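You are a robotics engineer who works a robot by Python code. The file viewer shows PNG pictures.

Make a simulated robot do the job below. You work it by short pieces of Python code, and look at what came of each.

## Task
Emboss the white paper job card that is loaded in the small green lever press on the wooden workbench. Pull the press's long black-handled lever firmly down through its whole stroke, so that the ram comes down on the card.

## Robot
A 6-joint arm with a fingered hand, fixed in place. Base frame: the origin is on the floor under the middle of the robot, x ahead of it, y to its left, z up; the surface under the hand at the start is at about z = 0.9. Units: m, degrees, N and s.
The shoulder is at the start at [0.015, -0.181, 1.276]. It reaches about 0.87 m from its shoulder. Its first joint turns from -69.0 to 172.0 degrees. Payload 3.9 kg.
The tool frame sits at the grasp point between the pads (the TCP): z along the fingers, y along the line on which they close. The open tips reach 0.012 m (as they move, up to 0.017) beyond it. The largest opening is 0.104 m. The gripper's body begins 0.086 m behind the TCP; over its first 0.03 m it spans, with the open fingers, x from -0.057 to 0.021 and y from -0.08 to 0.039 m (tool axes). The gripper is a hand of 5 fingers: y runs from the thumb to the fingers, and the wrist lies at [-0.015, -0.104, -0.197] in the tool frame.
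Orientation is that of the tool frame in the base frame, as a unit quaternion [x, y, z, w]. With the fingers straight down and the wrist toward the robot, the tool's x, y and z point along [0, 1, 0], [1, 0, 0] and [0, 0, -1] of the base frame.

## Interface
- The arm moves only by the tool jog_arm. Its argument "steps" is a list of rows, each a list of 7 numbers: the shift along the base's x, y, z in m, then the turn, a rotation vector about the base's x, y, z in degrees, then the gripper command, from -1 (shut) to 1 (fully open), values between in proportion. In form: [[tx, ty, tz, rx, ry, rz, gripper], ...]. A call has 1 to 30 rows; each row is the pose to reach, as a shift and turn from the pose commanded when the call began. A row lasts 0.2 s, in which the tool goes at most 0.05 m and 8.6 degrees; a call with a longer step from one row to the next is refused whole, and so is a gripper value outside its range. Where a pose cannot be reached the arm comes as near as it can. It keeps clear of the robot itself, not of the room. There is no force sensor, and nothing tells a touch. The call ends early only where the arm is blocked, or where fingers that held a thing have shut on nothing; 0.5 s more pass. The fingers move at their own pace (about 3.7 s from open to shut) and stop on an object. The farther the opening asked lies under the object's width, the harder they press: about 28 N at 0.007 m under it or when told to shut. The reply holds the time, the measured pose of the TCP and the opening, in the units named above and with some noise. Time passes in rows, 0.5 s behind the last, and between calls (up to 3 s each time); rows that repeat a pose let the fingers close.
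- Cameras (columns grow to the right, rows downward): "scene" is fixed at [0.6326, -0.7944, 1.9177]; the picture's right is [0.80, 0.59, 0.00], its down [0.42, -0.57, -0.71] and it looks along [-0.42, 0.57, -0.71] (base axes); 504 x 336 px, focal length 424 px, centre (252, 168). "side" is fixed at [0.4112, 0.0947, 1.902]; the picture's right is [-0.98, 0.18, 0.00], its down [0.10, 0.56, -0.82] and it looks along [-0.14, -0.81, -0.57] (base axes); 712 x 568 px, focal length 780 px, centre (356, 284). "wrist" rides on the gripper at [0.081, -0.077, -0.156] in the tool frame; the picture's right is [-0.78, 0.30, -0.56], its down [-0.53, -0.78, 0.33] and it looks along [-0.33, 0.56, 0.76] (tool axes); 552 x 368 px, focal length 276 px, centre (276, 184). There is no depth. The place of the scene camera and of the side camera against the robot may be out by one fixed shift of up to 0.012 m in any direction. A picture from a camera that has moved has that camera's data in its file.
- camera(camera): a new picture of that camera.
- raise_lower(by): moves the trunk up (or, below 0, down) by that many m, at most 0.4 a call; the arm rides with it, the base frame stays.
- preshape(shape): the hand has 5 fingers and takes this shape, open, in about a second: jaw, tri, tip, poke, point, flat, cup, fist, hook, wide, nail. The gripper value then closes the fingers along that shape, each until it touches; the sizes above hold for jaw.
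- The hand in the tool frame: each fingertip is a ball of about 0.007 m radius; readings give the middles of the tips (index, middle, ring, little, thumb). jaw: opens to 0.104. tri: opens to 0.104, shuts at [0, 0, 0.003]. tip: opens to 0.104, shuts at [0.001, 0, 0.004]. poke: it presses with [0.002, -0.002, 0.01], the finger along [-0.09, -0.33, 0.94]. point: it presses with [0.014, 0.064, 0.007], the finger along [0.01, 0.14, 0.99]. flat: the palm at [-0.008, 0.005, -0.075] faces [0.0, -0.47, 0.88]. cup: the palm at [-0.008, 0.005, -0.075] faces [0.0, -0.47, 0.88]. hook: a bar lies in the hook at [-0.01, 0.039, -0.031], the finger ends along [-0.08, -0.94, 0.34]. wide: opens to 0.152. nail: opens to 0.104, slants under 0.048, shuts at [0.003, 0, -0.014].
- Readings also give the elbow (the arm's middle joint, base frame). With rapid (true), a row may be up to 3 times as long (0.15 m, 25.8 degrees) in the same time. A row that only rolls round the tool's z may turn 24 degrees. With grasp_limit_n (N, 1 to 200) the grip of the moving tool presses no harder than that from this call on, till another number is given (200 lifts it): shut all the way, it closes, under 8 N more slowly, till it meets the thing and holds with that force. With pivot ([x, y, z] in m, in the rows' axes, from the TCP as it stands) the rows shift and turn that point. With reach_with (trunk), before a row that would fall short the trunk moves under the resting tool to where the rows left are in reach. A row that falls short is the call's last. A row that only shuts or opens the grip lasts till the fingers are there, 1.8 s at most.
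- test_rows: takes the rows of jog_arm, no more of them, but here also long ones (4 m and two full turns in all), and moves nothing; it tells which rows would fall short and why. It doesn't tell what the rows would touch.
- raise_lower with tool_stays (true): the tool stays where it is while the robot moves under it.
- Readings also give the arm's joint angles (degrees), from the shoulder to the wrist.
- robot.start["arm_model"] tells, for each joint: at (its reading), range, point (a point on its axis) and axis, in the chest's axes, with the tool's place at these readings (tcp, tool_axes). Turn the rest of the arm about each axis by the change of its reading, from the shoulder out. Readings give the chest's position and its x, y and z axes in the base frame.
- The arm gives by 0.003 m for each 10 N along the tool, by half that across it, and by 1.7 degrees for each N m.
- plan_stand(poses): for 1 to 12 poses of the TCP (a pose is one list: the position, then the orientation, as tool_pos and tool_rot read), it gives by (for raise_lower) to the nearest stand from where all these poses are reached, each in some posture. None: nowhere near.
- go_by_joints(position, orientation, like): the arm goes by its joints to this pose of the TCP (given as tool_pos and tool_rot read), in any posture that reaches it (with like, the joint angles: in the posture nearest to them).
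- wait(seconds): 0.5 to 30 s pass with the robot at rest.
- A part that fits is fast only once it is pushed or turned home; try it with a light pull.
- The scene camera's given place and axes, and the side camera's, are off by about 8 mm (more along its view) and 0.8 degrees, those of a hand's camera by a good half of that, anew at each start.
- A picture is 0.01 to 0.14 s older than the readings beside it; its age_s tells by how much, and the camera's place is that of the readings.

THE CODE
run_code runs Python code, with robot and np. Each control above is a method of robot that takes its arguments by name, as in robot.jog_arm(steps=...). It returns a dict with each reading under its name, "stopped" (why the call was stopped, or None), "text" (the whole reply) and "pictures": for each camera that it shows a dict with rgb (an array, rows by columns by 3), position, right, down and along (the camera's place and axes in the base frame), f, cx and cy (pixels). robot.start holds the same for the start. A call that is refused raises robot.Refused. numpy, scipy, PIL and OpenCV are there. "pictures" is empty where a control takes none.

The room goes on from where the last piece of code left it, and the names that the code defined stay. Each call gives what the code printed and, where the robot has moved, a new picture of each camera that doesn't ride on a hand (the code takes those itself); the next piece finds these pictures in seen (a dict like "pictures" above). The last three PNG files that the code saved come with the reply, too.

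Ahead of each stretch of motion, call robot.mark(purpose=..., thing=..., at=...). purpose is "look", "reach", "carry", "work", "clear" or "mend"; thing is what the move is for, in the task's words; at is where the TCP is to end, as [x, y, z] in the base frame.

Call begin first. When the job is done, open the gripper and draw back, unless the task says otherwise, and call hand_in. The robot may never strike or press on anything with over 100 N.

Request:
begin()

```text
The code runs in /workdir/runs/start0.
clock: 0.0
tool_pos: [0.2941, -0.4142, 1.473]
tool_rot: [0.707, 0.707, 0.0, 0.0]
opening: 0.1037
shape: jaw
fingertips: [[0.0065, 0.0575, 0.0029], [-0.0107, 0.059, 0.0041], [-0.0279, 0.0594, 0.0001], [-0.0431, 0.0565, -0.0194], [-0.0009, -0.0583, 0.0019]]
joint angles: [28.2, 146.4, 0.0, 96.5, 145.4, -74.8, 3.6]
elbow: [-0.0827, -0.3652, 1.5341]
trunk travel left (down, up): [-0.379, 0.079]
chest position: [-0.0268, -0.005, 1.2743]
chest axes: [[0.9999, -0.0001, -0.0169], [0.0002, 1.0, 0.0034], [0.0169, -0.0034, 0.9999]]
at 0 s; pictures: scene, side
```

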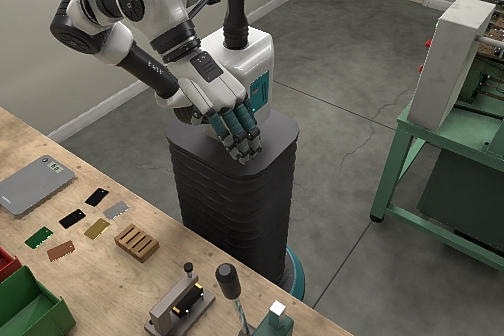

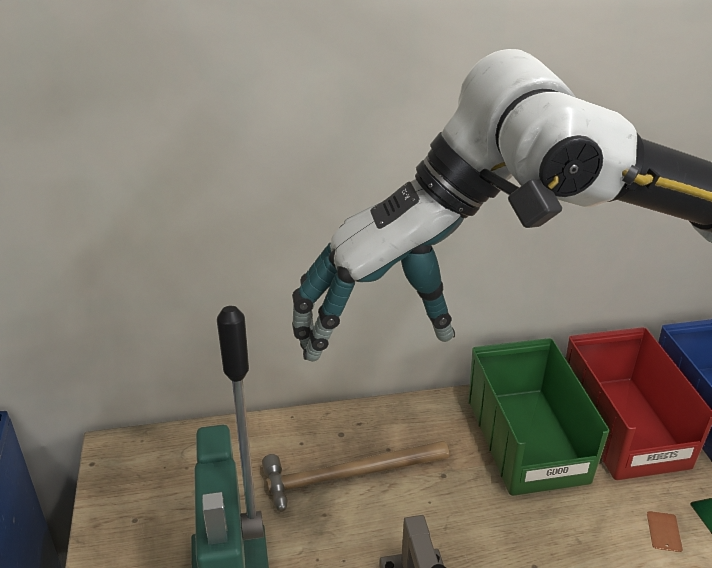

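```python
from PIL import Image
import json
print(robot.start.keys())
print(robot.start['arm_model'])
P={}
for c in ['scene','side','wrist']:
    r=robot.camera(camera=c)
    p=r['pictures'][c]; P[c]=p
    print(c,{k:v for k,v in p.items() if k!='rgb'})
    im=Image.fromarray(p['rgb']); im=im.resize((im.width*2,im.height*2),Image.LANCZOS); im.save(c+'.png')
print(r['text'])
```

```text
dict_keys(['stopped', 'text', 'clock', 'tool_pos', 'tool_rot', 'opening', 'shape', 'fingertips', 'joint angles', 'elbow', 'trunk travel left (down, up)', 'chest position', 'chest axes', 'pictures', 'arm_model'])
{'at': [28.23, 146.36, 0.0, 96.46, 145.44, -74.83, 3.63], 'range': [[-66.0, 170.0], [-23.0, 147.0], [0.0, 0.0], [2.0, 144.0], [-164.0, 164.0], [-115.0, 115.0], [-172.0, 172.0]], 'point': [[0.0409, -0.1073, 0.0014], [0.0409, -0.177, 0.0017], [0.0018, -0.2317, 0.0747], [-0.063, -0.3594, 0.2593], [0.0176, -0.3696, 0.3202], [0.2103, -0.4181, 0.4026], [0.2441, -0.4183, 0.3593]], 'axis': [[-0.0001, -1.0, 0.0034], [-0.8814, -0.0016, -0.4723], [0.0, 0.0, 0.0], [-0.2616, 0.8342, 0.4854], [0.9201, 0.0636, 0.3865], [0.05, -0.9977, 0.0451], [0.6157, -0.0047, -0.788]], 'slides': [False, False, False, False, False, False, False], 'tcp': [0.3181, -0.4043, 0.2071], 'tool_axes': [[-0.0001, 1.0, -0.0061], [0.9998, 0.0002, 0.0175], [0.0175, -0.0061, -0.9998]]}
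scene {'position': array([ 0.6326, -0.7944,  1.9177]), 'right': array([0.8044, 0.5941, 0.    ]), 'down': array([ 0.4213, -0.5704, -0.7051]), 'along': array([-0.4189,  0.5672, -0.7091]), 'f': 423.5, 'cx': 252.0, 'cy': 168.0, 'age_s': 0.115}
side {'position': array([0.4112, 0.0947, 1.902 ]), 'right': array([-0.9845,  0.1756,  0.    ]), 'down': array([ 0.1005,  0.5635, -0.82  ]), 'along': array([-0.144 , -0.8073, -0.5724]), 'f': 780.3, 'cx': 356.0, 'cy': 284.0, 'age_s': 0.098}
wrist {'position': array([ 0.2169, -0.3316,  1.6284]), 'right': array([ 0.2953, -0.7773,  0.5555]), 'down': array([-0.7765, -0.534 , -0.3344]), 'along': array([ 0.5566, -0.3326, -0.7613]), 'f': 275.9, 'cx': 276.0, 'cy': 184.0, 'age_s': 0.028}
taken
at 0 s; pictures: scene.png, side.png, wrist.png
```

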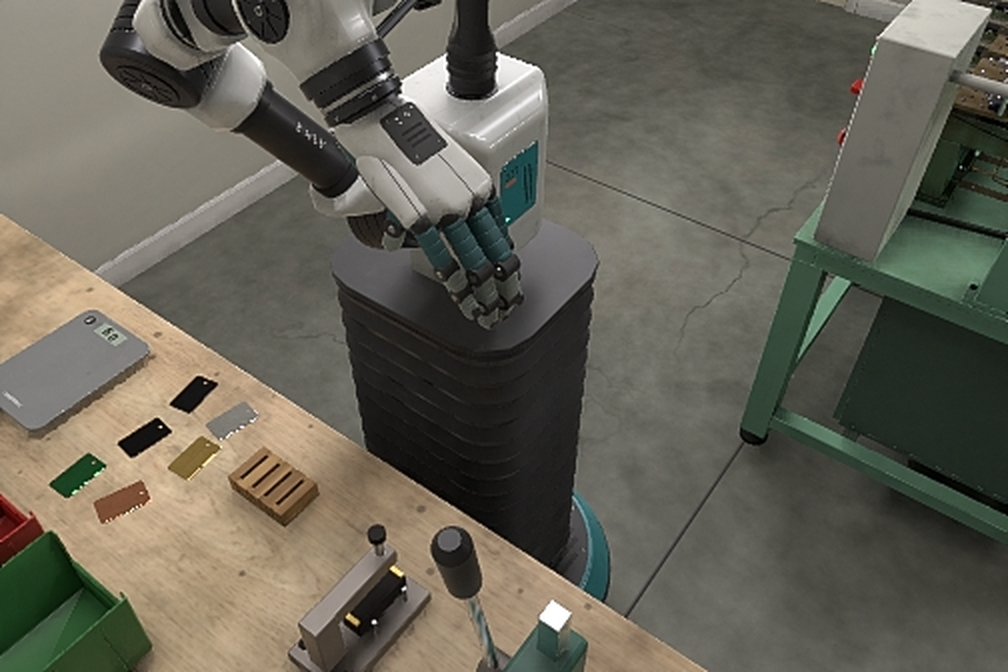

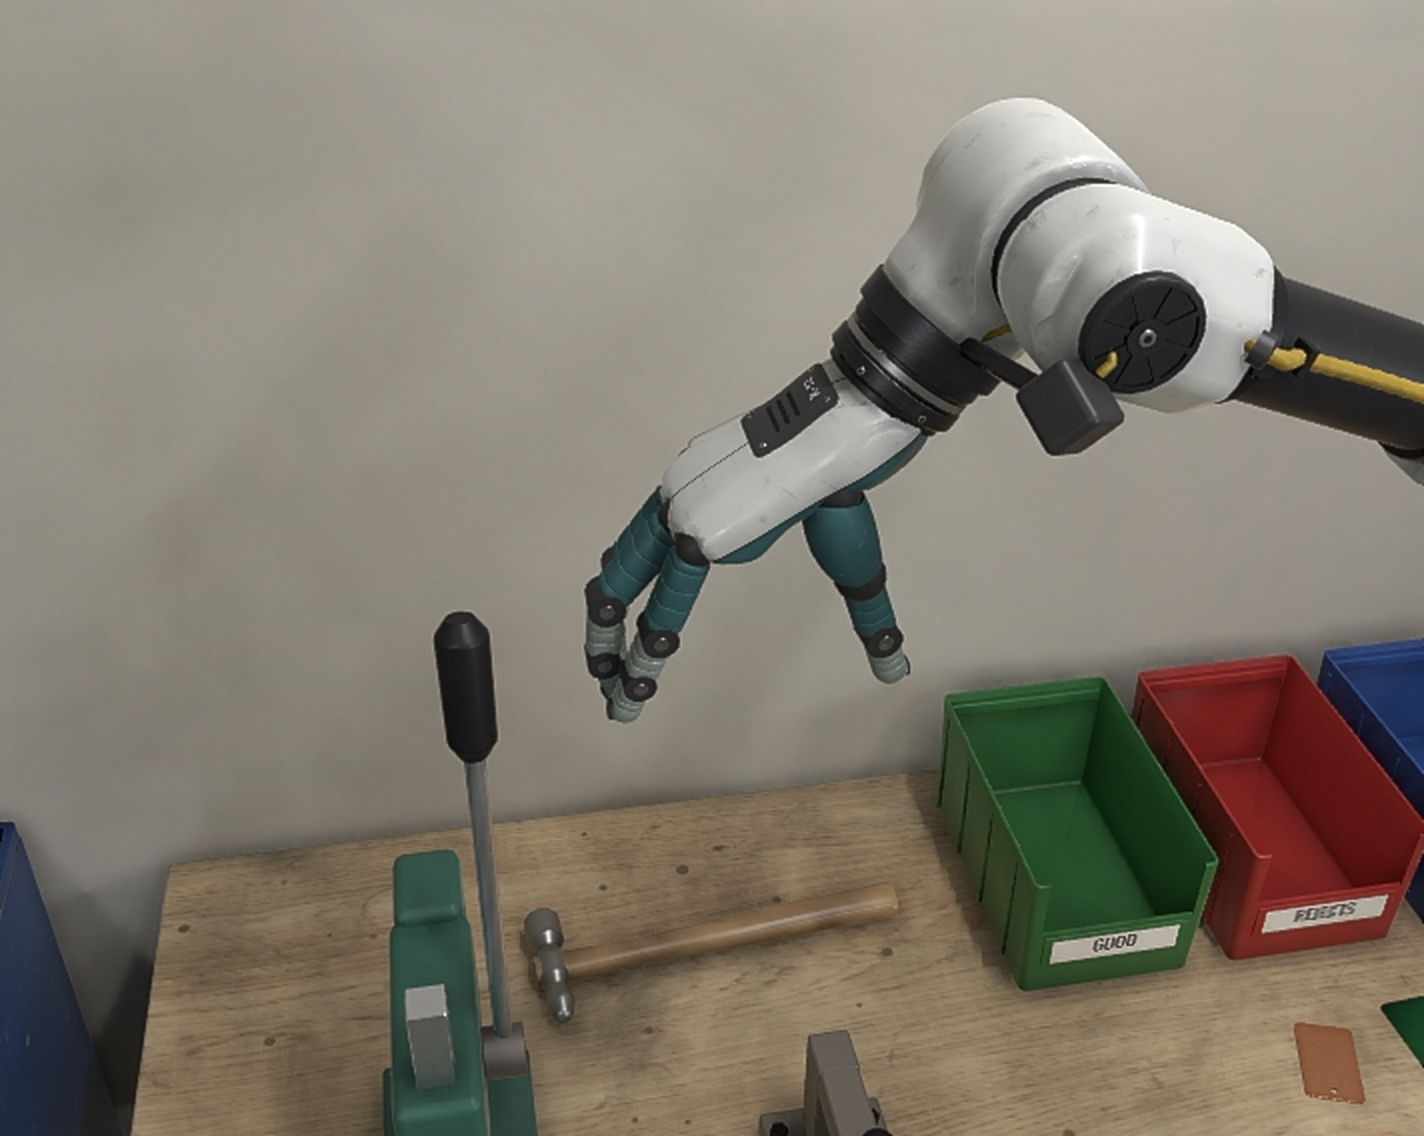

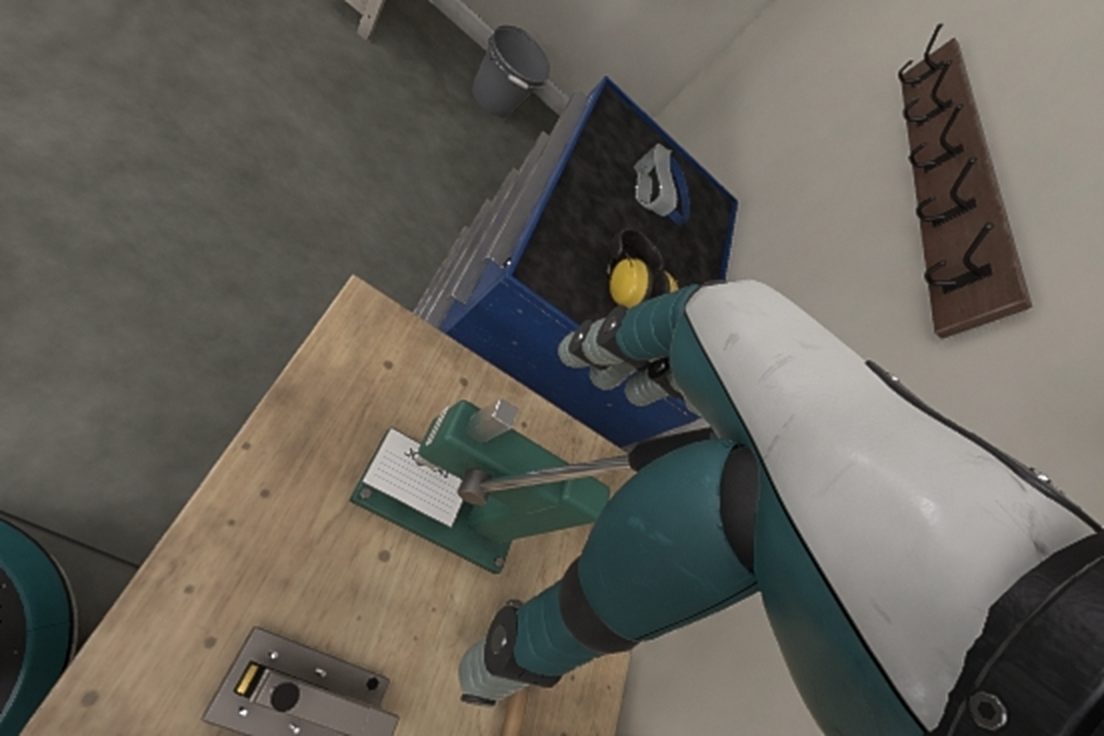

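```python
from PIL import ImageDraw
def crop(p,box,s,name,grid=10):
    im=Image.fromarray(p['rgb']).crop(box); im=im.resize((im.width*s,im.height*s),Image.BICUBIC)
    d=ImageDraw.Draw(im)
    for x in range((box[0]//grid+1)*grid,box[2],grid):
        X=(x-box[0])*s; d.line([(X,0),(X,8)],fill='yellow'); d.text((X+2,8),str(x),fill='yellow')
    for y in range((box[1]//grid+1)*grid,box[3],grid):
        Y=(y-box[1])*s; d.line([(0,Y),(8,Y)],fill='yellow'); d.text((10,Y-4),str(y),fill='yellow')
    im.save(name)
crop(P['scene'],(190,246,320,336),9,'a.png')
crop(P['side'],(160,290,320,568),4,'b.png',20)
crop(P['wrist'],(160,180,370,310),6,'c.png')
```

```text
at 0 s; pictures: a.png, b.png, c.png
```

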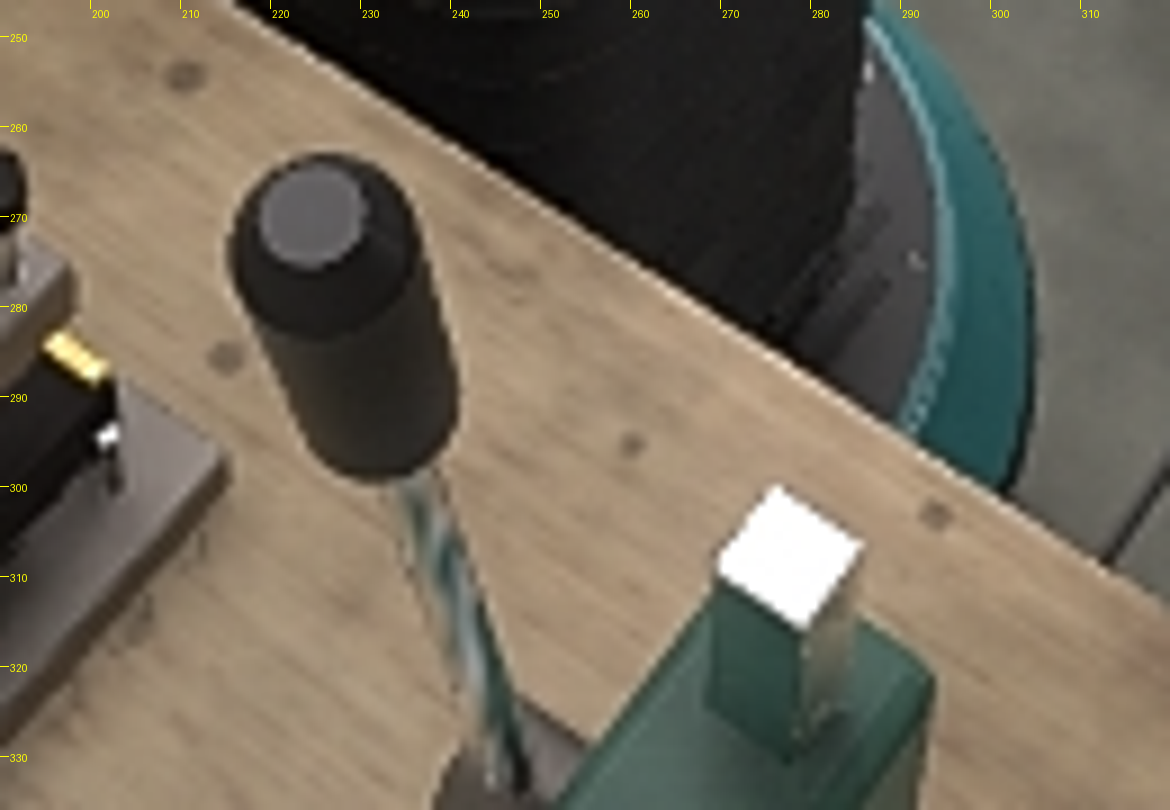

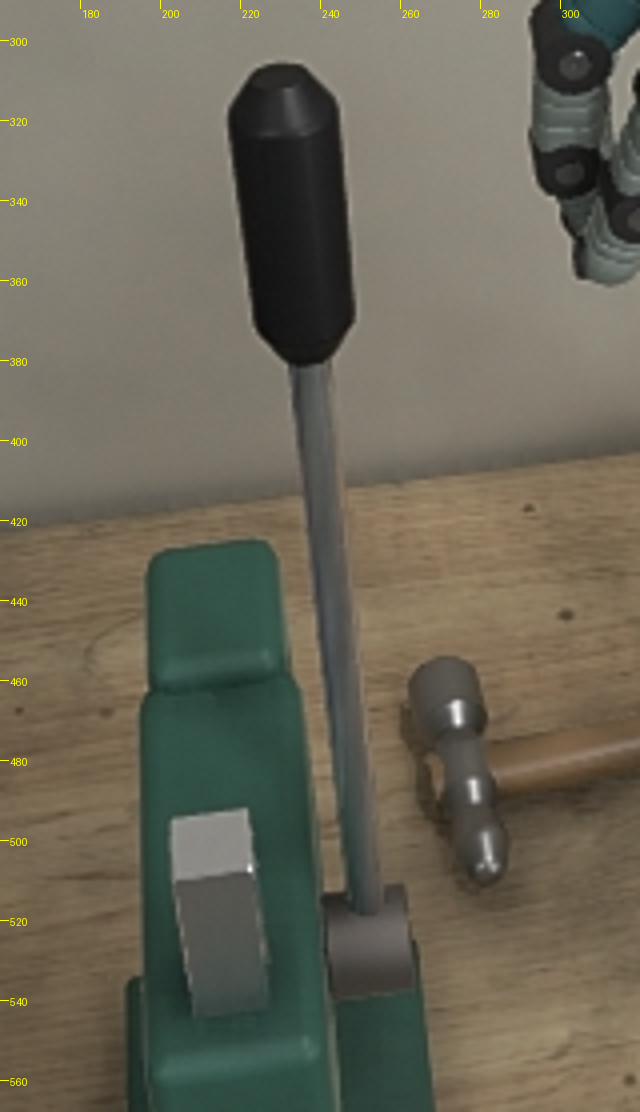

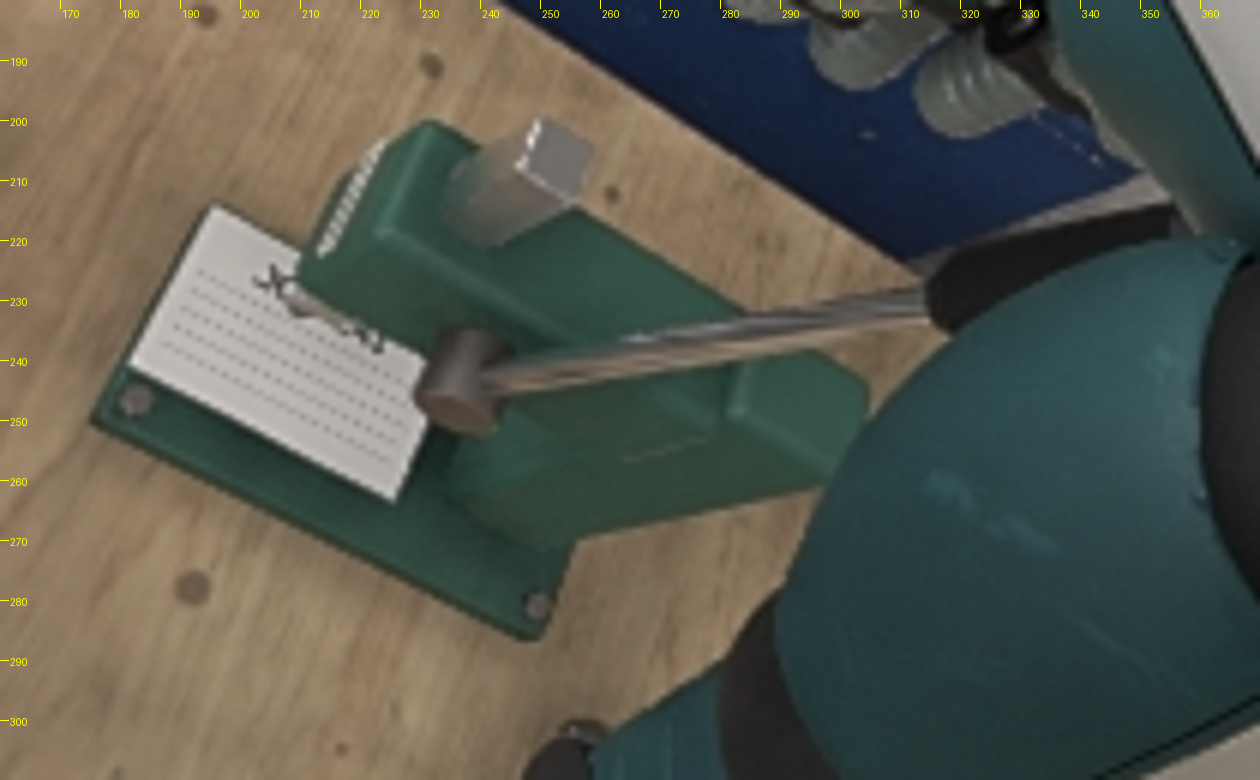

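```python
np.set_printoptions(precision=4,suppress=True)
def ray(p,uv):
    d=p['along']+p['right']*(uv[0]-p['cx'])/p['f']+p['down']*(uv[1]-p['cy'])/p['f']
    return np.array(p['position']),d/np.linalg.norm(d)
def proj(p,X):
    v=np.array(X)-p['position']; z=v@p['along']
    return np.array([p['cx']+p['f']*(v@p['right'])/z,p['cy']+p['f']*(v@p['down'])/z])
def tri(obs):
    A=np.zeros((3,3));b=np.zeros(3)
    for p,uv in obs:
        o,d=ray(p,uv);M=np.eye(3)-np.outer(d,d);A+=M;b+=M@o
    X=np.linalg.solve(A,b)
    return X,[ (proj(p,X)-uv).round(1) for p,uv in obs]
def onz(p,uv,z):
    o,d=ray(p,uv);return o+d*(z-o[2])/d[2]
sc,sd,wr=P['scene'],P['side'],P['wrist']
pts={
'top':[(sc,(224.7,269.9)),(sd,(230.25,309))],
'rodhub':[(sc,(246.4,333.2)),(sd,(251.25,517.5)),(wr,(241.2,243.8))],
'ram -x+y':[(sc,(276.4,299.9)),(sd,(223.5,508)),(wr,(246.3,208.2))],
'ram +x+y':[(sc,(285.8,306.3)),(sd,(204,510.5)),(wr,(250.2,199.7))],
'ram +x-y':[(sc,(279.2,315.8)),(sd,(203,495)),(wr,(259.3,205))],
'ram -x-y':[(sc,(269.7,309.1)),(sd,(221.75,492.25)),(wr,(255.5,213.8))],
'hbot':[(sd,(237.5,379)),(wr,(315.5,230.3))],
'hubface':[(sd,(262.5,524.5)),(wr,(236.2,248))],
}
for k,o in pts.items(): print(k,*tri(o))
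for k,uv in dict(b1=(175.3,250),b2=(249,287),corner=(177,138),e=(12,366),e2=(312,224),e3=(308,367)).items(): print(k,onz(wr,uv,0.9),onz(wr,uv,0.91))
for uv in [(195.5,213.7),(181.3,240.5),(225.8,263.5)]: print('card',onz(wr,uv,0.94))
for uv in [(0,107),(352,335)]: print(onz(sc,uv,0.9))
for uv in [(85,433),(468,385),(66,567)]: print(onz(sd,uv,0.9))
```

```text
top [ 0.4238 -0.5705  1.4158] [array([1.4, 0.7]), array([ 1.8, -0.9])]
rodhub [ 0.4203 -0.527   1.1285] [array([-0.7,  1.2]), array([7. , 2.1]), array([ 2.3, -3.7])]
ram -x+y [ 0.449  -0.4766  1.2133] [array([-1.4,  1.3]), array([6.2, 2.4]), array([ 2.1, -4.1])]
ram +x+y [ 0.4693 -0.4771  1.2127] [array([-1.5,  1.6]), array([7. , 2.5]), array([ 2.2, -4.4])]
ram +x-y [ 0.4699 -0.4982  1.2128] [array([-1.2,  1.5]), array([6.9, 2.8]), array([ 2.4, -4.1])]
ram -x-y [ 0.4496 -0.4978  1.2134] [array([-1.2,  1.3]), array([6.6, 2.9]), array([ 2.5, -4. ])]
hbot [ 0.4239 -0.5682  1.3115] [array([3.1, 5.3]), array([ 4.2, -0.9])]
hubface [ 0.412  -0.5321  1.105 ] [array([3.6, 3.1]), array([ 2.6, -1.2])]
b1 [ 0.4004 -0.4548  0.9   ] [ 0.3979 -0.4531  0.91  ]
b2 [ 0.4011 -0.6847  0.9   ] [ 0.3986 -0.6798  0.91  ]
corner [ 0.6839 -0.3031  0.9   ] [ 0.6775 -0.3035  0.91  ]
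e [ 0.1023 -0.3032  0.9   ] [ 0.1038 -0.3036  0.91  ]
e2 [ 0.6936 -0.8369  0.9   ] [ 0.6871 -0.8299  0.91  ]
e3 [ 0.277  -0.9476  0.9   ] [ 0.2762 -0.9392  0.91  ]
card [ 0.4945 -0.4488  0.94  ]
card [ 0.4167 -0.4498  0.94  ]
card [ 0.4173 -0.5794  0.94  ]
[-0.9726 -0.2988  0.9   ]
[ 0.5678 -0.2969  0.9   ]
[ 0.7096 -0.9509  0.9   ]
[ 0.0091 -0.9525  0.9   ]
[ 0.7088 -0.6751  0.9   ]
at 0 s; pictures: none, as the robot has not moved
```

```python
from scipy.spatial.transform import Rotation as Rot
S=robot.start
R0=Rot.from_quat(S['tool_rot']); p0=np.array(S['tool_pos'])
tips=p0+R0.apply(S['fingertips'])
for c in P: print(c,[proj(P[c],t).round(1) for t in tips])
crop(P['scene'],(180,90,290,180),10,'a.png')
crop(P['side'],(280,260,480,380),6,'b.png',10)
crop(P['wrist'],(210,130,370,368),5,'c.png')
```

```text
scene [array([254.4, 152.9]), array([248.5, 160.1]), array([241.8, 164.7]), array([233.6, 160.2]), array([195.1, 126.4])]
side [array([321.1, 360.8]), array([316.7, 349.3]), array([313.5, 333.5]), array([313.8, 305.2]), array([450.9, 339.3])]
wrist [array([289.7, 170.2]), array([305.2, 180.9]), array([323.6, 189.9]), array([353.4, 195. ]), array([246.5, 328. ])]
at 0 s; pictures: a.png, b.png, c.png
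```

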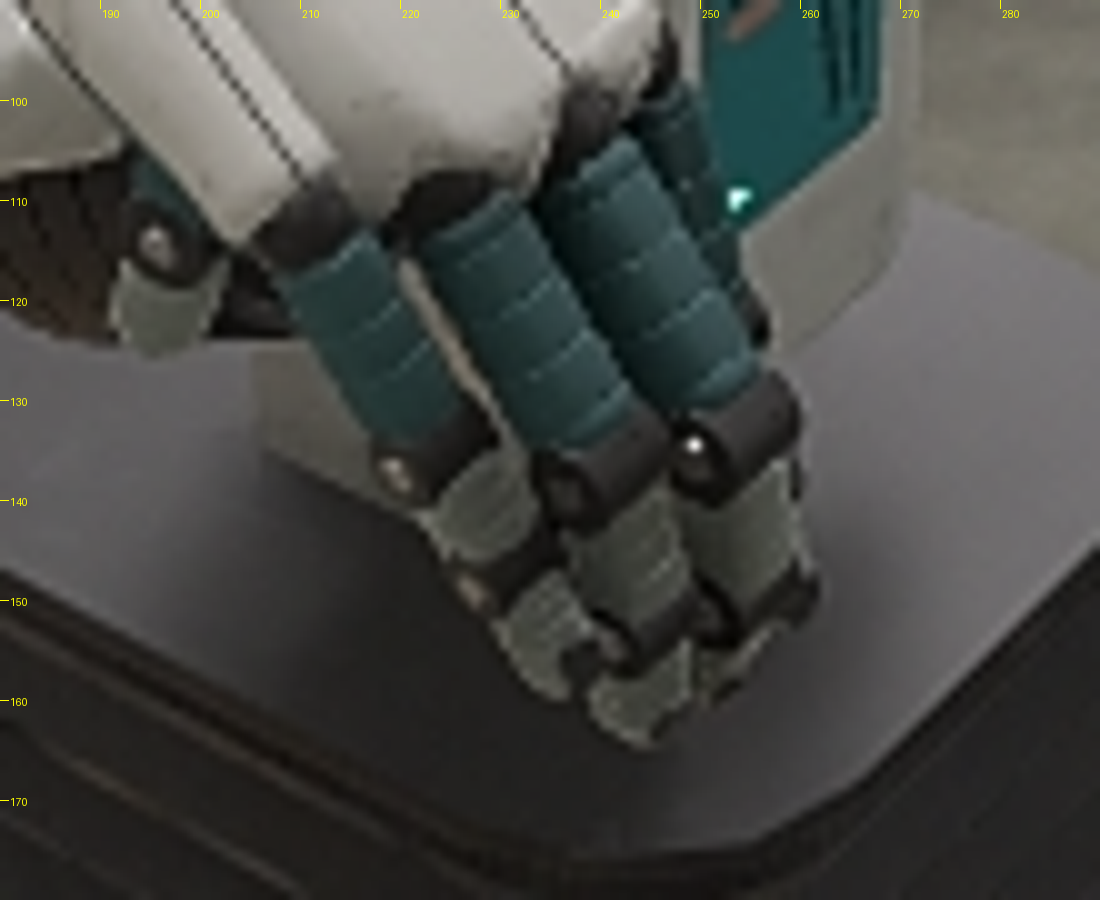

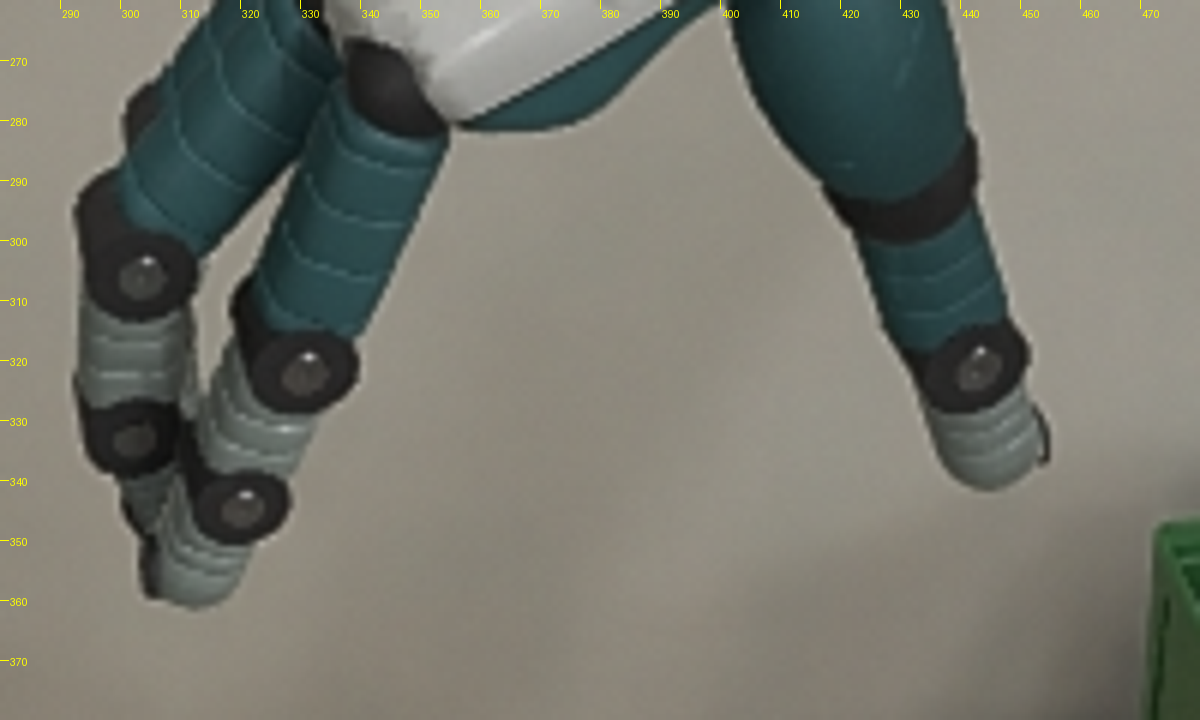

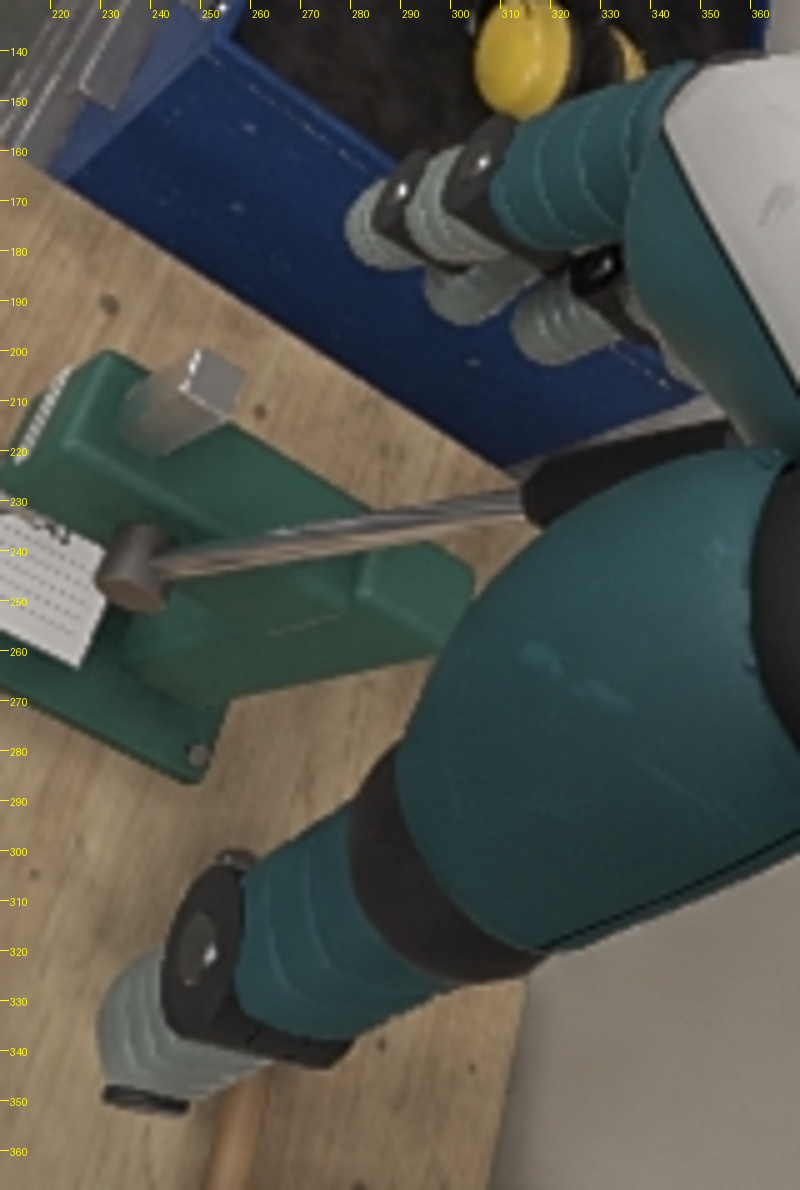

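```python
from scipy.optimize import least_squares
def adj(p,x):
    R=Rot.from_rotvec(x[3:6]); q=dict(p); q['position']=p['position']+x[:3]
    for k in ['right','down','along']: q[k]=R.apply(p[k])
    return q
known=[('side',0,(312.3,353)),('side',4,(444.5,333.3)),('scene',4,(195.7,121)),('scene',3,(235.3,155.5)),('scene',2,(243.5,160)),
('wrist',0,(287.5,175.5)),('wrist',1,(303,186.5)),('wrist',2,(320,195)),('wrist',4,(242,337))]
nm={id(sc):'scene',id(sd):'side',id(wr):'wrist'}
obs={k:[(nm[id(p)],uv) for p,uv in o] for k,o in pts.items()}
def cams(x): return {'scene':adj(sc,x[:6]+np.r_[x[18:21],0,0,0]),'side':adj(sd,x[6:12]+np.r_[x[18:21],0,0,0]),'wrist':adj(wr,x[12:18])}
def res(x):
    C=cams(x); r=[]
    for c,i,uv in known: r+=list((proj(C[c],tips[i])-uv)/(2 if c=='wrist' else 1))
    for k,o in obs.items():
        X,_=tri([(C[c],uv) for c,uv in o])
        for c,uv in o: r+=list((proj(C[c],X)-uv)/(0.5 if k[:3] in('ram','top') else 1.5))
    r+=list(x[:3]/.006)+list(x[6:9]/.006)+list(x[12:15]/.003)+list(x[18:21]/.005)
    r+=list(x[3:6]/.01)+list(x[9:12]/.01)+list(x[15:18]/.006)
    return np.array(r)
o=least_squares(res,np.zeros(21)); xc=o.x; print(xc,o.cost)
C=cams(xc)
W={}
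for k,ob in obs.items():
    W[k],e=tri([(C[c],uv) for c,uv in ob]); print(k,W[k],e)
for k,uv in dict(b1=(175.3,250),b2=(249,287),corner=(177,138),e=(12,366),e2=(312,224),e3=(308,367)).items(): print(k,onz(C['wrist'],uv,0.9))
for uv in [(195.5,213.7),(181.3,240.5),(225.8,263.5)]: print('card',onz(C['wrist'],uv,0.94))
for uv in [(0,107),(352,335)]: print(onz(C['scene'],uv,0.9))
for uv in [(85,433),(468,385),(66,567)]: print(onz(C['side'],uv,0.9))
d=W['top']-W['rodhub']; print(d,np.linalg.norm(d),np.degrees(np.arctan2(d[1],d[2])))
```

```text
[-0.0001  0.0005 -0.0034 -0.0049 -0.0011 -0.     -0.0034 -0.0006 -0.0031
  0.002   0.0024  0.0004  0.0039  0.0001  0.0019  0.0002 -0.0019  0.0021
 -0.0024 -0.     -0.0045] 5.776216223845133
top [ 0.4189 -0.5718  1.4047] [array([0., 0.]), array([ 0.1, -0. ])]
rodhub [ 0.4199 -0.5285  1.1222] [array([0.4, 0.1]), array([ 0.8, -0. ]), array([ 0.2, -0. ])]
ram -x+y [ 0.4486 -0.4778  1.2078] [array([-0.1, -0.1]), array([-0.5, -0.2]), array([-0.2,  0.1])]
ram +x+y [ 0.4688 -0.4782  1.2074] [array([-0.1,  0.1]), array([ 0.2, -0.2]), array([-0.1, -0.3])]
ram +x-y [ 0.4695 -0.4993  1.2076] [array([0.1, 0. ]), array([0.2, 0.1]), array([ 0.1, -0. ])]
ram -x-y [ 0.4492 -0.499   1.208 ] [array([ 0. , -0.1]), array([-0. ,  0.3]), array([0.2, 0.1])]
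hbot [ 0.4191 -0.5557  1.3207] [array([0.2, 0.4]), array([ 0.3, -0.1])]
hubface [ 0.4091 -0.5239  1.1135] [array([-0.7, -0.7]), array([-0.5,  0.2])]
b1 [ 0.4065 -0.4546  0.9   ]
b2 [ 0.4076 -0.6851  0.9   ]
corner [ 0.6909 -0.3018  0.9   ]
e [ 0.1072 -0.3032  0.9   ]
e2 [ 0.7017 -0.8375  0.9   ]
e3 [ 0.2837 -0.9489  0.9   ]
card [ 0.5009 -0.4483  0.94  ]
card [ 0.4228 -0.4495  0.94  ]
card [ 0.4237 -0.5795  0.94  ]
[-0.955  -0.3091  0.9   ]
[ 0.5671 -0.3064  0.9   ]
[ 0.6987 -0.9385  0.9   ]
[ 0.0047 -0.9421  0.9   ]
[ 0.6979 -0.666   0.9   ]
[-0.001  -0.0433  0.2825] 0.2857950656595705 -8.72108171854179
at 0 s; pictures: none, as the robot has not moved
```

```python
def onplane(p,uv,pt,n):
    o,d=ray(p,uv);n=np.array(n,float);return o+d*((np.array(pt)-o)@n)/(d@n)
for k,uv,x in [('iMCP',(344,275),.02),('iPIP',(331,322),.018),('iDIP',(320,344.5),.015),('mPIP',(303.5,306),-.001),('mDIP',(302,333),-.003),('palm1',(356,281),.02),('palm2',(374,281),.012),('palm3',(388,270),.012),('palm4',(400,260),.012),('thIP',(443,321),.008),('thMCP',(430,293),.01),('thbase',(421,248),.012)]:
    X=onplane(C['side'],uv,p0+R0.apply([x,0,0]),R0.apply([1,0,0])); print(k,R0.inv().apply(X-p0))
def circ(c,ax,r,n=40):
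    ax=np.array(ax,float);ax/=np.linalg.norm(ax);u=np.cross(ax,[0.3,0.5,0.1]);u/=np.linalg.norm(u);v=np.cross(ax,u)
    return [np.array(c)+r*(np.cos(t)*u+np.sin(t)*v) for t in np.linspace(0,2*np.pi,n)]
def overlay(p,box,s,lines,name=None):
    im=Image.fromarray(p['rgb']).crop(box); im=im.resize((im.width*s,im.height*s),Image.BICUBIC); d=ImageDraw.Draw(im)
    for L in lines:
        q=[tuple((proj(p,X)-box[:2])*s) for X in L]; d.line(q,fill='red')
    if name: im.save(name)
    return im
H=np.array([0.4195,-0.5255,1.109])
def lev(th): t=np.radians(th); return np.array([0,np.sin(t),np.cos(t)])
def model(th,H):
    u=lev(th); ex=np.array([1.,0,0])
    return [circ(H-.0125*ex,ex,.016),circ(H+.0125*ex,ex,.016),[H,H+.3*u],circ(H+.3*u,u,.008),circ(H+.29*u,u,.015),circ(H+.225*u,u,.015),circ(H+.213*u,u,.008),circ(H+.016*u,u,.006)]
overlay(C['side'],(200,295,300,560),4,model(-9,H),'a.png')
ram=[[np.array([0.459,-0.4886,z]) for z in (0.94,1.208)]]+[circ([0.459,-0.4886,z],[0,0,1],.015) for z in (.94,1.0)]
overlay(C['wrist'],(190,190,330,270),9,model(-9,H)+ram,'b.png')
overlay(C['scene'],(200,250,300,336),9,model(-9,H),'c.png')
```

```text
iMCP [ 0.02    0.0327 -0.0834]
iPIP [ 0.018   0.0432 -0.0377]
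iDIP [ 0.015   0.0523 -0.0133]
mPIP [-0.001   0.0629 -0.0423]
mDIP [-0.003   0.065  -0.0129]
palm1 [ 0.02    0.0234 -0.0767]
palm2 [ 0.012   0.0075 -0.0693]
palm3 [ 0.012  -0.0036 -0.0786]
palm4 [ 0.012  -0.013  -0.0869]
thIP [ 0.008  -0.0535 -0.0183]
thMCP [ 0.01   -0.0398 -0.0504]
thbase [ 0.012  -0.0294 -0.0962]
at 0 s; pictures: a.png, b.png, c.png
```

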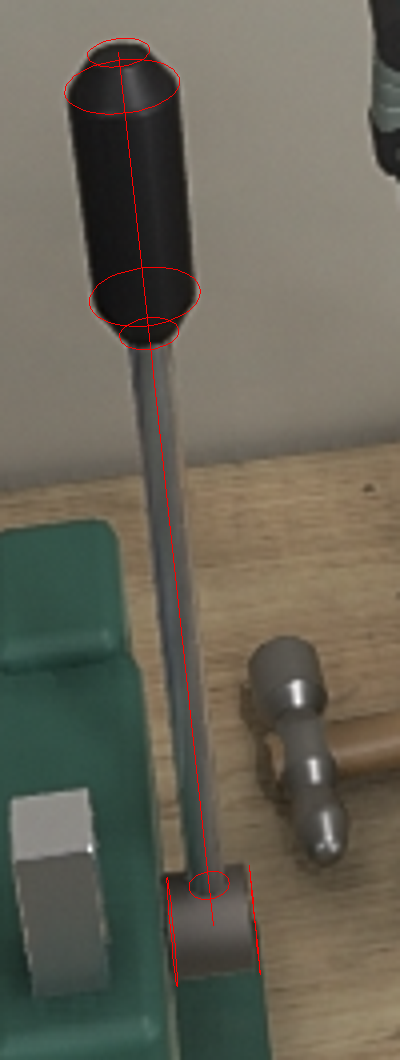

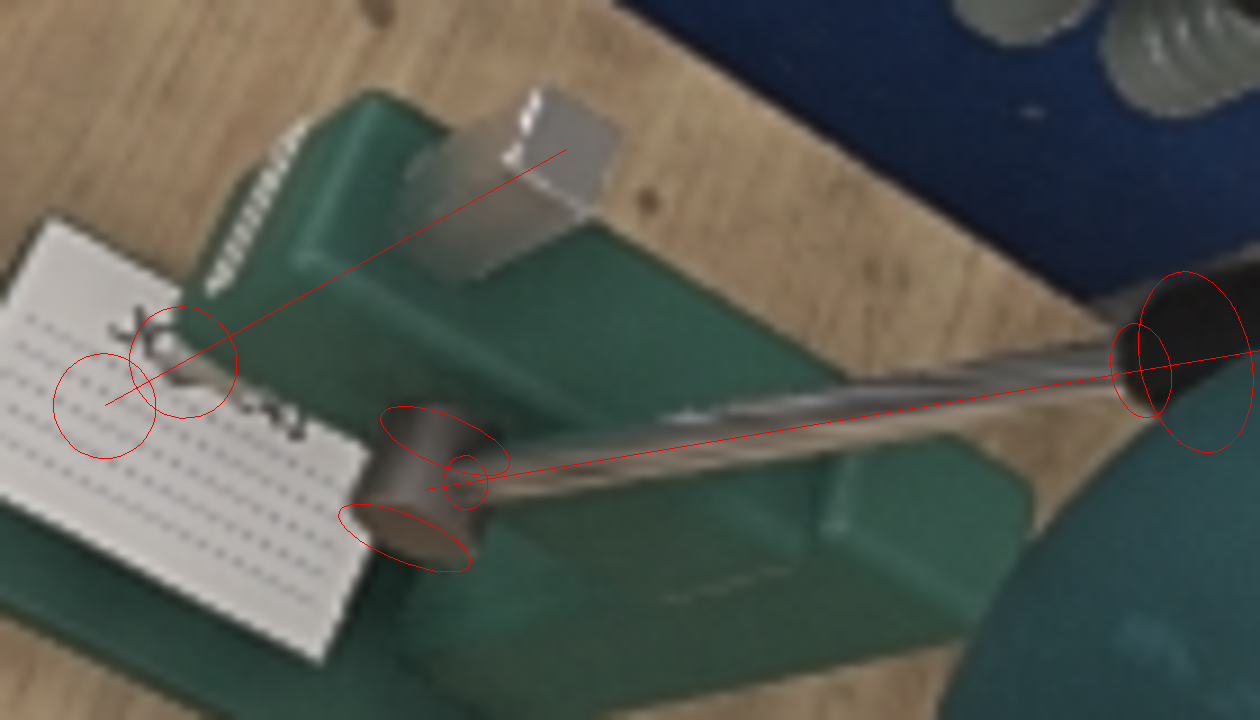

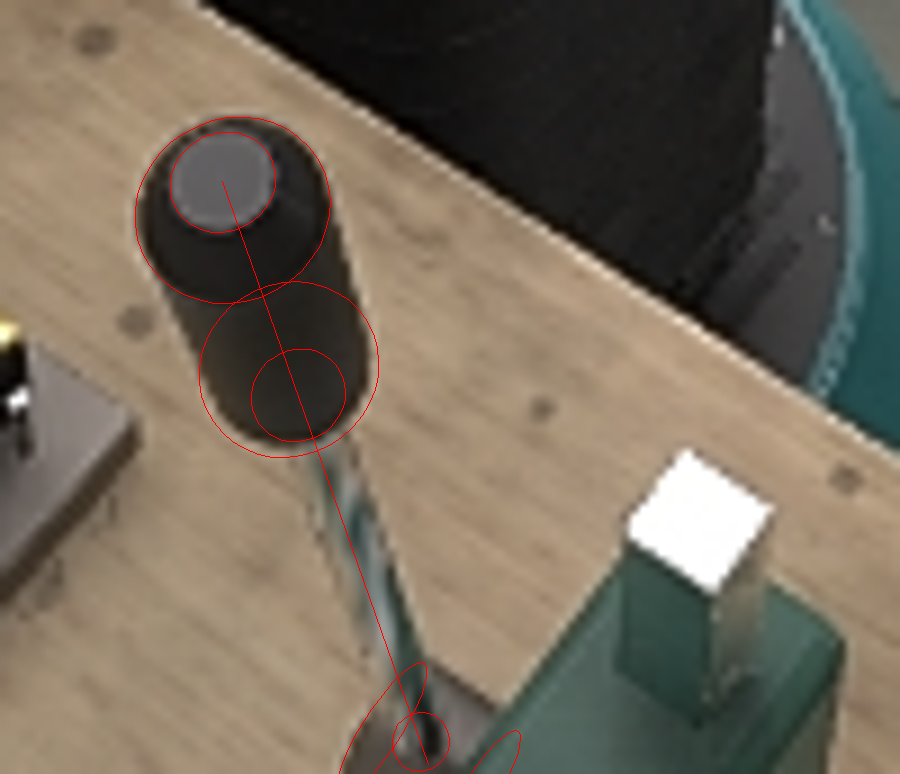

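```python
H=np.array([0.4195,-0.526,1.110])
AM=S['arm_model']; q0=np.array(AM['at']); rng=np.array(AM['range'])
Cp=np.array(S['chest position']); Ca=np.array(S['chest axes']).T
def fk(q,dz=0,allp=False):
    R=np.eye(3);t=np.zeros(3);ps=[]
    for i in range(7):
        a=np.array(AM['axis'][i]);p=np.array(AM['point'][i]); ps.append(R@p+t)
        Ri=Rot.from_rotvec(a*np.radians(q[i]-q0[i])).as_matrix()
        t=t+R@(p-Ri@p);R=R@Ri
    pos=Cp+[0,0,dz]+Ca@(R@np.array(AM['tcp'])+t); M=Ca@R@np.array(AM['tool_axes']).T
    if allp: return [Cp+[0,0,dz]+Ca@p for p in ps]
    return pos,Rot.from_matrix(M)
print(fk(q0)[0],fk(q0)[1].as_quat(),fk(q0,allp=True))
def ik(pos,R,qi,dz=0):
    idx=[0,1,3,4,5,6]
    def f(x):
        q=np.zeros(7);q[idx]=x;p,r=fk(q,dz);return np.r_[(p-pos)*5,(r*R.inv()).as_rotvec()]
    o=least_squares(f,np.array(qi)[idx],method='lm');q=np.zeros(7);q[idx]=o.x;return q,np.linalg.norm(o.fun)
def pose(th,al=40,g=(-0.012,0.02,-0.052),r=0.258,Hh=None):
    # al: angle of the tangent from tool z toward -y
    Hh=H if Hh is None else Hh
    u=lev(th);t=lev(th+90);ex=np.array([1.,0,0]);a=np.radians(al)
    y=-np.sin(a)*t+np.cos(a)*ex; z=np.cos(a)*t+np.sin(a)*ex
    R=Rot.from_matrix(np.c_[u,y,z]); assert np.allclose(np.cross(u,y),z)
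    return Hh+r*u-R.apply(g),R
from scipy.spatial.transform import Slerp
for al in (28,40,52):
    p1,R1=pose(-9,al); q=q0.copy(); sl=Slerp([0,1],Rot.concatenate([R0,R1]))
    print('al',al,np.degrees((R1*R0.inv()).as_rotvec()))
    for s in np.linspace(0,1,21):
        q,e=ik(p0+(p1-p0)*s,sl(s),q)
        if round(s*20)%4==0: print('  ap',q.round(0),round(e,4))
    for th in range(-9,125,4):
        q,e=ik(*pose(th,al),q)
        if (th+9)%12==0: print('  ',th,q.round(0),round(e,4),fk(q,allp=True)[3].round(2),fk(q,allp=True)[5].round(2))
```

```text
[ 0.2947 -0.41    1.4746] [ 0.7071  0.7071 -0.0007  0.0012] [array([ 0.0141, -0.1123,  1.2746]), array([ 0.0141, -0.182 ,  1.2747]), array([-0.0238, -0.237 ,  1.3482]), array([-0.0855, -0.3653,  1.5334]), array([-0.0039, -0.3757,  1.5929]), array([ 0.1902, -0.4245,  1.6719]), array([ 0.2233, -0.4245,  1.628 ])]
al 28 [ 96.8056 -20.6144 -24.1364]
  ap [ 28. 145.   0.  96. 145. -75.   4.] 0.0
  ap [ 30. 132.   0.  92. 144. -75.  15.] 0.0
  ap [ 39. 113.   0.  91. 135. -76.  30.] 0.0
  ap [ 47.  96.   0.  86. 127. -79.  42.] 0.0804
  ap [ 33.  98.   0.  74. 146. -69.  36.] 0.1748
  ap [ 16.  99.   0.  64. 175. -61.  25.] 0.2234
   -9 [ 16.  99.   0.  64. 175. -61.  25.] 0.2234 [ 0.03 -0.51  1.33] [ 0.29 -0.68  1.36]
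   3 [ 20. 100.   0.  77. 163. -56.  26.] 0.2892 [ 0.02 -0.51  1.34] [ 0.3  -0.63  1.4 ]
   15 [ 23. 101.   0.  91. 149. -49.  32.] 0.3355 [ 0.02 -0.51  1.34] [ 0.32 -0.57  1.42]
   27 [ 25.  99.   0. 108. 125. -44.  48.] 0.3579 [ 0.02 -0.51  1.34] [ 0.32 -0.5   1.43]
   39 [ 28.  87.   0. 129.  81. -55.  77.] 0.3385 [ 0.05 -0.51  1.27] [ 0.3  -0.39  1.42]
   51 [ 18.  73.   0. 144.  48. -67.  85.] 0.2516 [ 0.07 -0.5   1.19] [ 0.27 -0.32  1.35]
   63 [  5.  65.   0. 149.  30. -68.  76.] 0.1283 [ 0.05 -0.48  1.13] [ 0.25 -0.3   1.29]
   75 [ -8.  62.   0. 149.  18. -62.  67.] 0.0064 [ 0.02 -0.47  1.12] [ 0.24 -0.3   1.24]
   87 [ -1.  21.   0. 146.   9. -77.  20.] 0.0 [ 0.03 -0.3   0.96] [ 0.24 -0.27  1.19]
   99 [ -7.  10.   0. 141.  -1. -68.   2.] 0.0 [-0.   -0.24  0.95] [ 0.24 -0.26  1.14]
   111 [-13.   8.   0. 133.  -9. -54.  -6.] 0.0 [-0.04 -0.23  0.95] [ 0.24 -0.26  1.08]
   123 [-17.  11.   0. 122. -20. -40.  -4.] 0.0 [-0.06 -0.25  0.96] [ 0.24 -0.27  1.03]
al 40 [ 94.5115 -29.3798 -34.3994]
  ap [ 28. 145.   0.  96. 145. -75.   4.] 0.0
  ap [ 32. 131.   0.  95. 140. -73.  19.] 0.0
  ap [ 49. 105.   0.  98. 121. -79.  41.] 0.0
  ap [ 49.  95.   0.  90. 118. -78.  50.] 0.1362
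  ap [ 36.  97.   0.  80. 134. -64.  47.] 0.2582
  ap [ 18. 100.   0.  69. 165. -51.  33.] 0.3317
   -9 [ 18. 100.   0.  69. 165. -51.  33.] 0.3317 [ 0.03 -0.51  1.34] [ 0.29 -0.67  1.38]
   3 [ 22. 100.   0.  83. 152. -45.  37.] 0.3949 [ 0.02 -0.51  1.34] [ 0.31 -0.61  1.41]
   15 [ 27.  98.   0. 101. 123. -41.  56.] 0.4364 [ 0.02 -0.51  1.33] [ 0.32 -0.54  1.44]
   27 [ 31.  81.   0. 129.  62. -61.  99.] 0.4199 [ 0.06 -0.51  1.25] [ 0.29 -0.39  1.43]
   39 [ 18.  66.   0. 144.  28. -70. 101.] 0.3158 [ 0.08 -0.49  1.16] [ 0.26 -0.31  1.35]
   51 [  7.  61.   0. 148.  17. -66.  91.] 0.1917 [ 0.06 -0.47  1.12] [ 0.24 -0.3   1.3 ]
   63 [ -6.  59.   0. 148.   7. -58.  81.] 0.072 [ 0.02 -0.47  1.1 ] [ 0.24 -0.29  1.25]
   75 [ -6.  36.   0. 148.   7. -60.  48.] 0.0 [ 0.01 -0.38  1.01] [ 0.23 -0.29  1.21]
   87 [ -9.  18.   0. 144.   2. -57.  20.] 0.0 [-0.01 -0.28  0.96] [ 0.23 -0.27  1.15]
   99 [-14.  12.   0. 137.  -4. -45.   6.] 0.0 [-0.04 -0.25  0.95] [ 0.23 -0.27  1.1 ]
   111 [-19.  13.   0. 128. -12. -32.   2.] 0.0 [-0.07 -0.26  0.96] [ 0.23 -0.28  1.05]
   123 [-21.  18.   0. 114. -33. -19.  17.] 0.0 [-0.08 -0.29  0.97] [ 0.23 -0.3   1.  ]
al 52 [ 91.3908 -38.07   -44.5743]
  ap [ 28. 145.   0.  96. 145. -75.   4.] 0.0
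  ap [ 34. 129.   0.  98. 136. -72.  22.] 0.0
  ap [ 59.  93.   0. 102. 106. -88.  51.] 0.0166
  ap [ 52.  94.   0.  95. 108. -78.  58.] 0.1828
  ap [ 41.  95.   0.  88. 114. -63.  64.] 0.3265
  ap [ 21. 100.   0.  78. 145. -40.  52.] 0.4279
   -9 [ 21. 100.   0.  78. 145. -40.  52.] 0.4279 [ 0.02 -0.51  1.34] [ 0.3  -0.64  1.41]
   3 [ 36.  89.   0. 104.  87. -51.  95.] 0.4786 [ 0.04 -0.51  1.29] [ 0.3  -0.53  1.47]
   15 [ 28.  73.   0. 132.  30. -70. 126.] 0.4321 [ 0.09 -0.5   1.2 ] [ 0.28 -0.36  1.41]
   27 [ 18.  65.   0. 141.  14. -71. 118.] 0.3276 [ 0.08 -0.48  1.15] [ 0.26 -0.32  1.35]
   39 [  9.  60.   0. 145.   4. -66. 108.] 0.2132 [ 0.07 -0.47  1.11] [ 0.24 -0.3   1.31]
   51 [ -2.  58.   0. 146.  -4. -57.  99.] 0.1014 [ 0.03 -0.46  1.1 ] [ 0.24 -0.29  1.26]
   63 [-12.  54.   0. 144. -13. -47.  90.] 0.0 [-0.   -0.45  1.08] [ 0.23 -0.29  1.22]
   75 [ -8.  22.   0. 144.  -4. -46.  40.] 0.0 [-0.01 -0.31  0.97] [ 0.23 -0.28  1.17]
   87 [-14.  14.   0. 139.  -6. -36.  21.] 0.0 [-0.04 -0.26  0.96] [ 0.23 -0.27  1.11]
   99 [-18.  13.   0. 130. -11. -23.  14.] 0.0 [-0.06 -0.26  0.96] [ 0.23 -0.28  1.06]
   111 [-22.  31.   0. 111. -79. -12.  87.] 0.0 [-0.07 -0.35  1.  ] [ 0.23 -0.29  1.01]
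   123 [ -22.   39.    0.  102. -110.  -15.  115.] 0.0 [-0.06 -0.39  1.03] [ 0.23 -0.32  0.96]
at 0 s; pictures: none, as the robot has not moved
```

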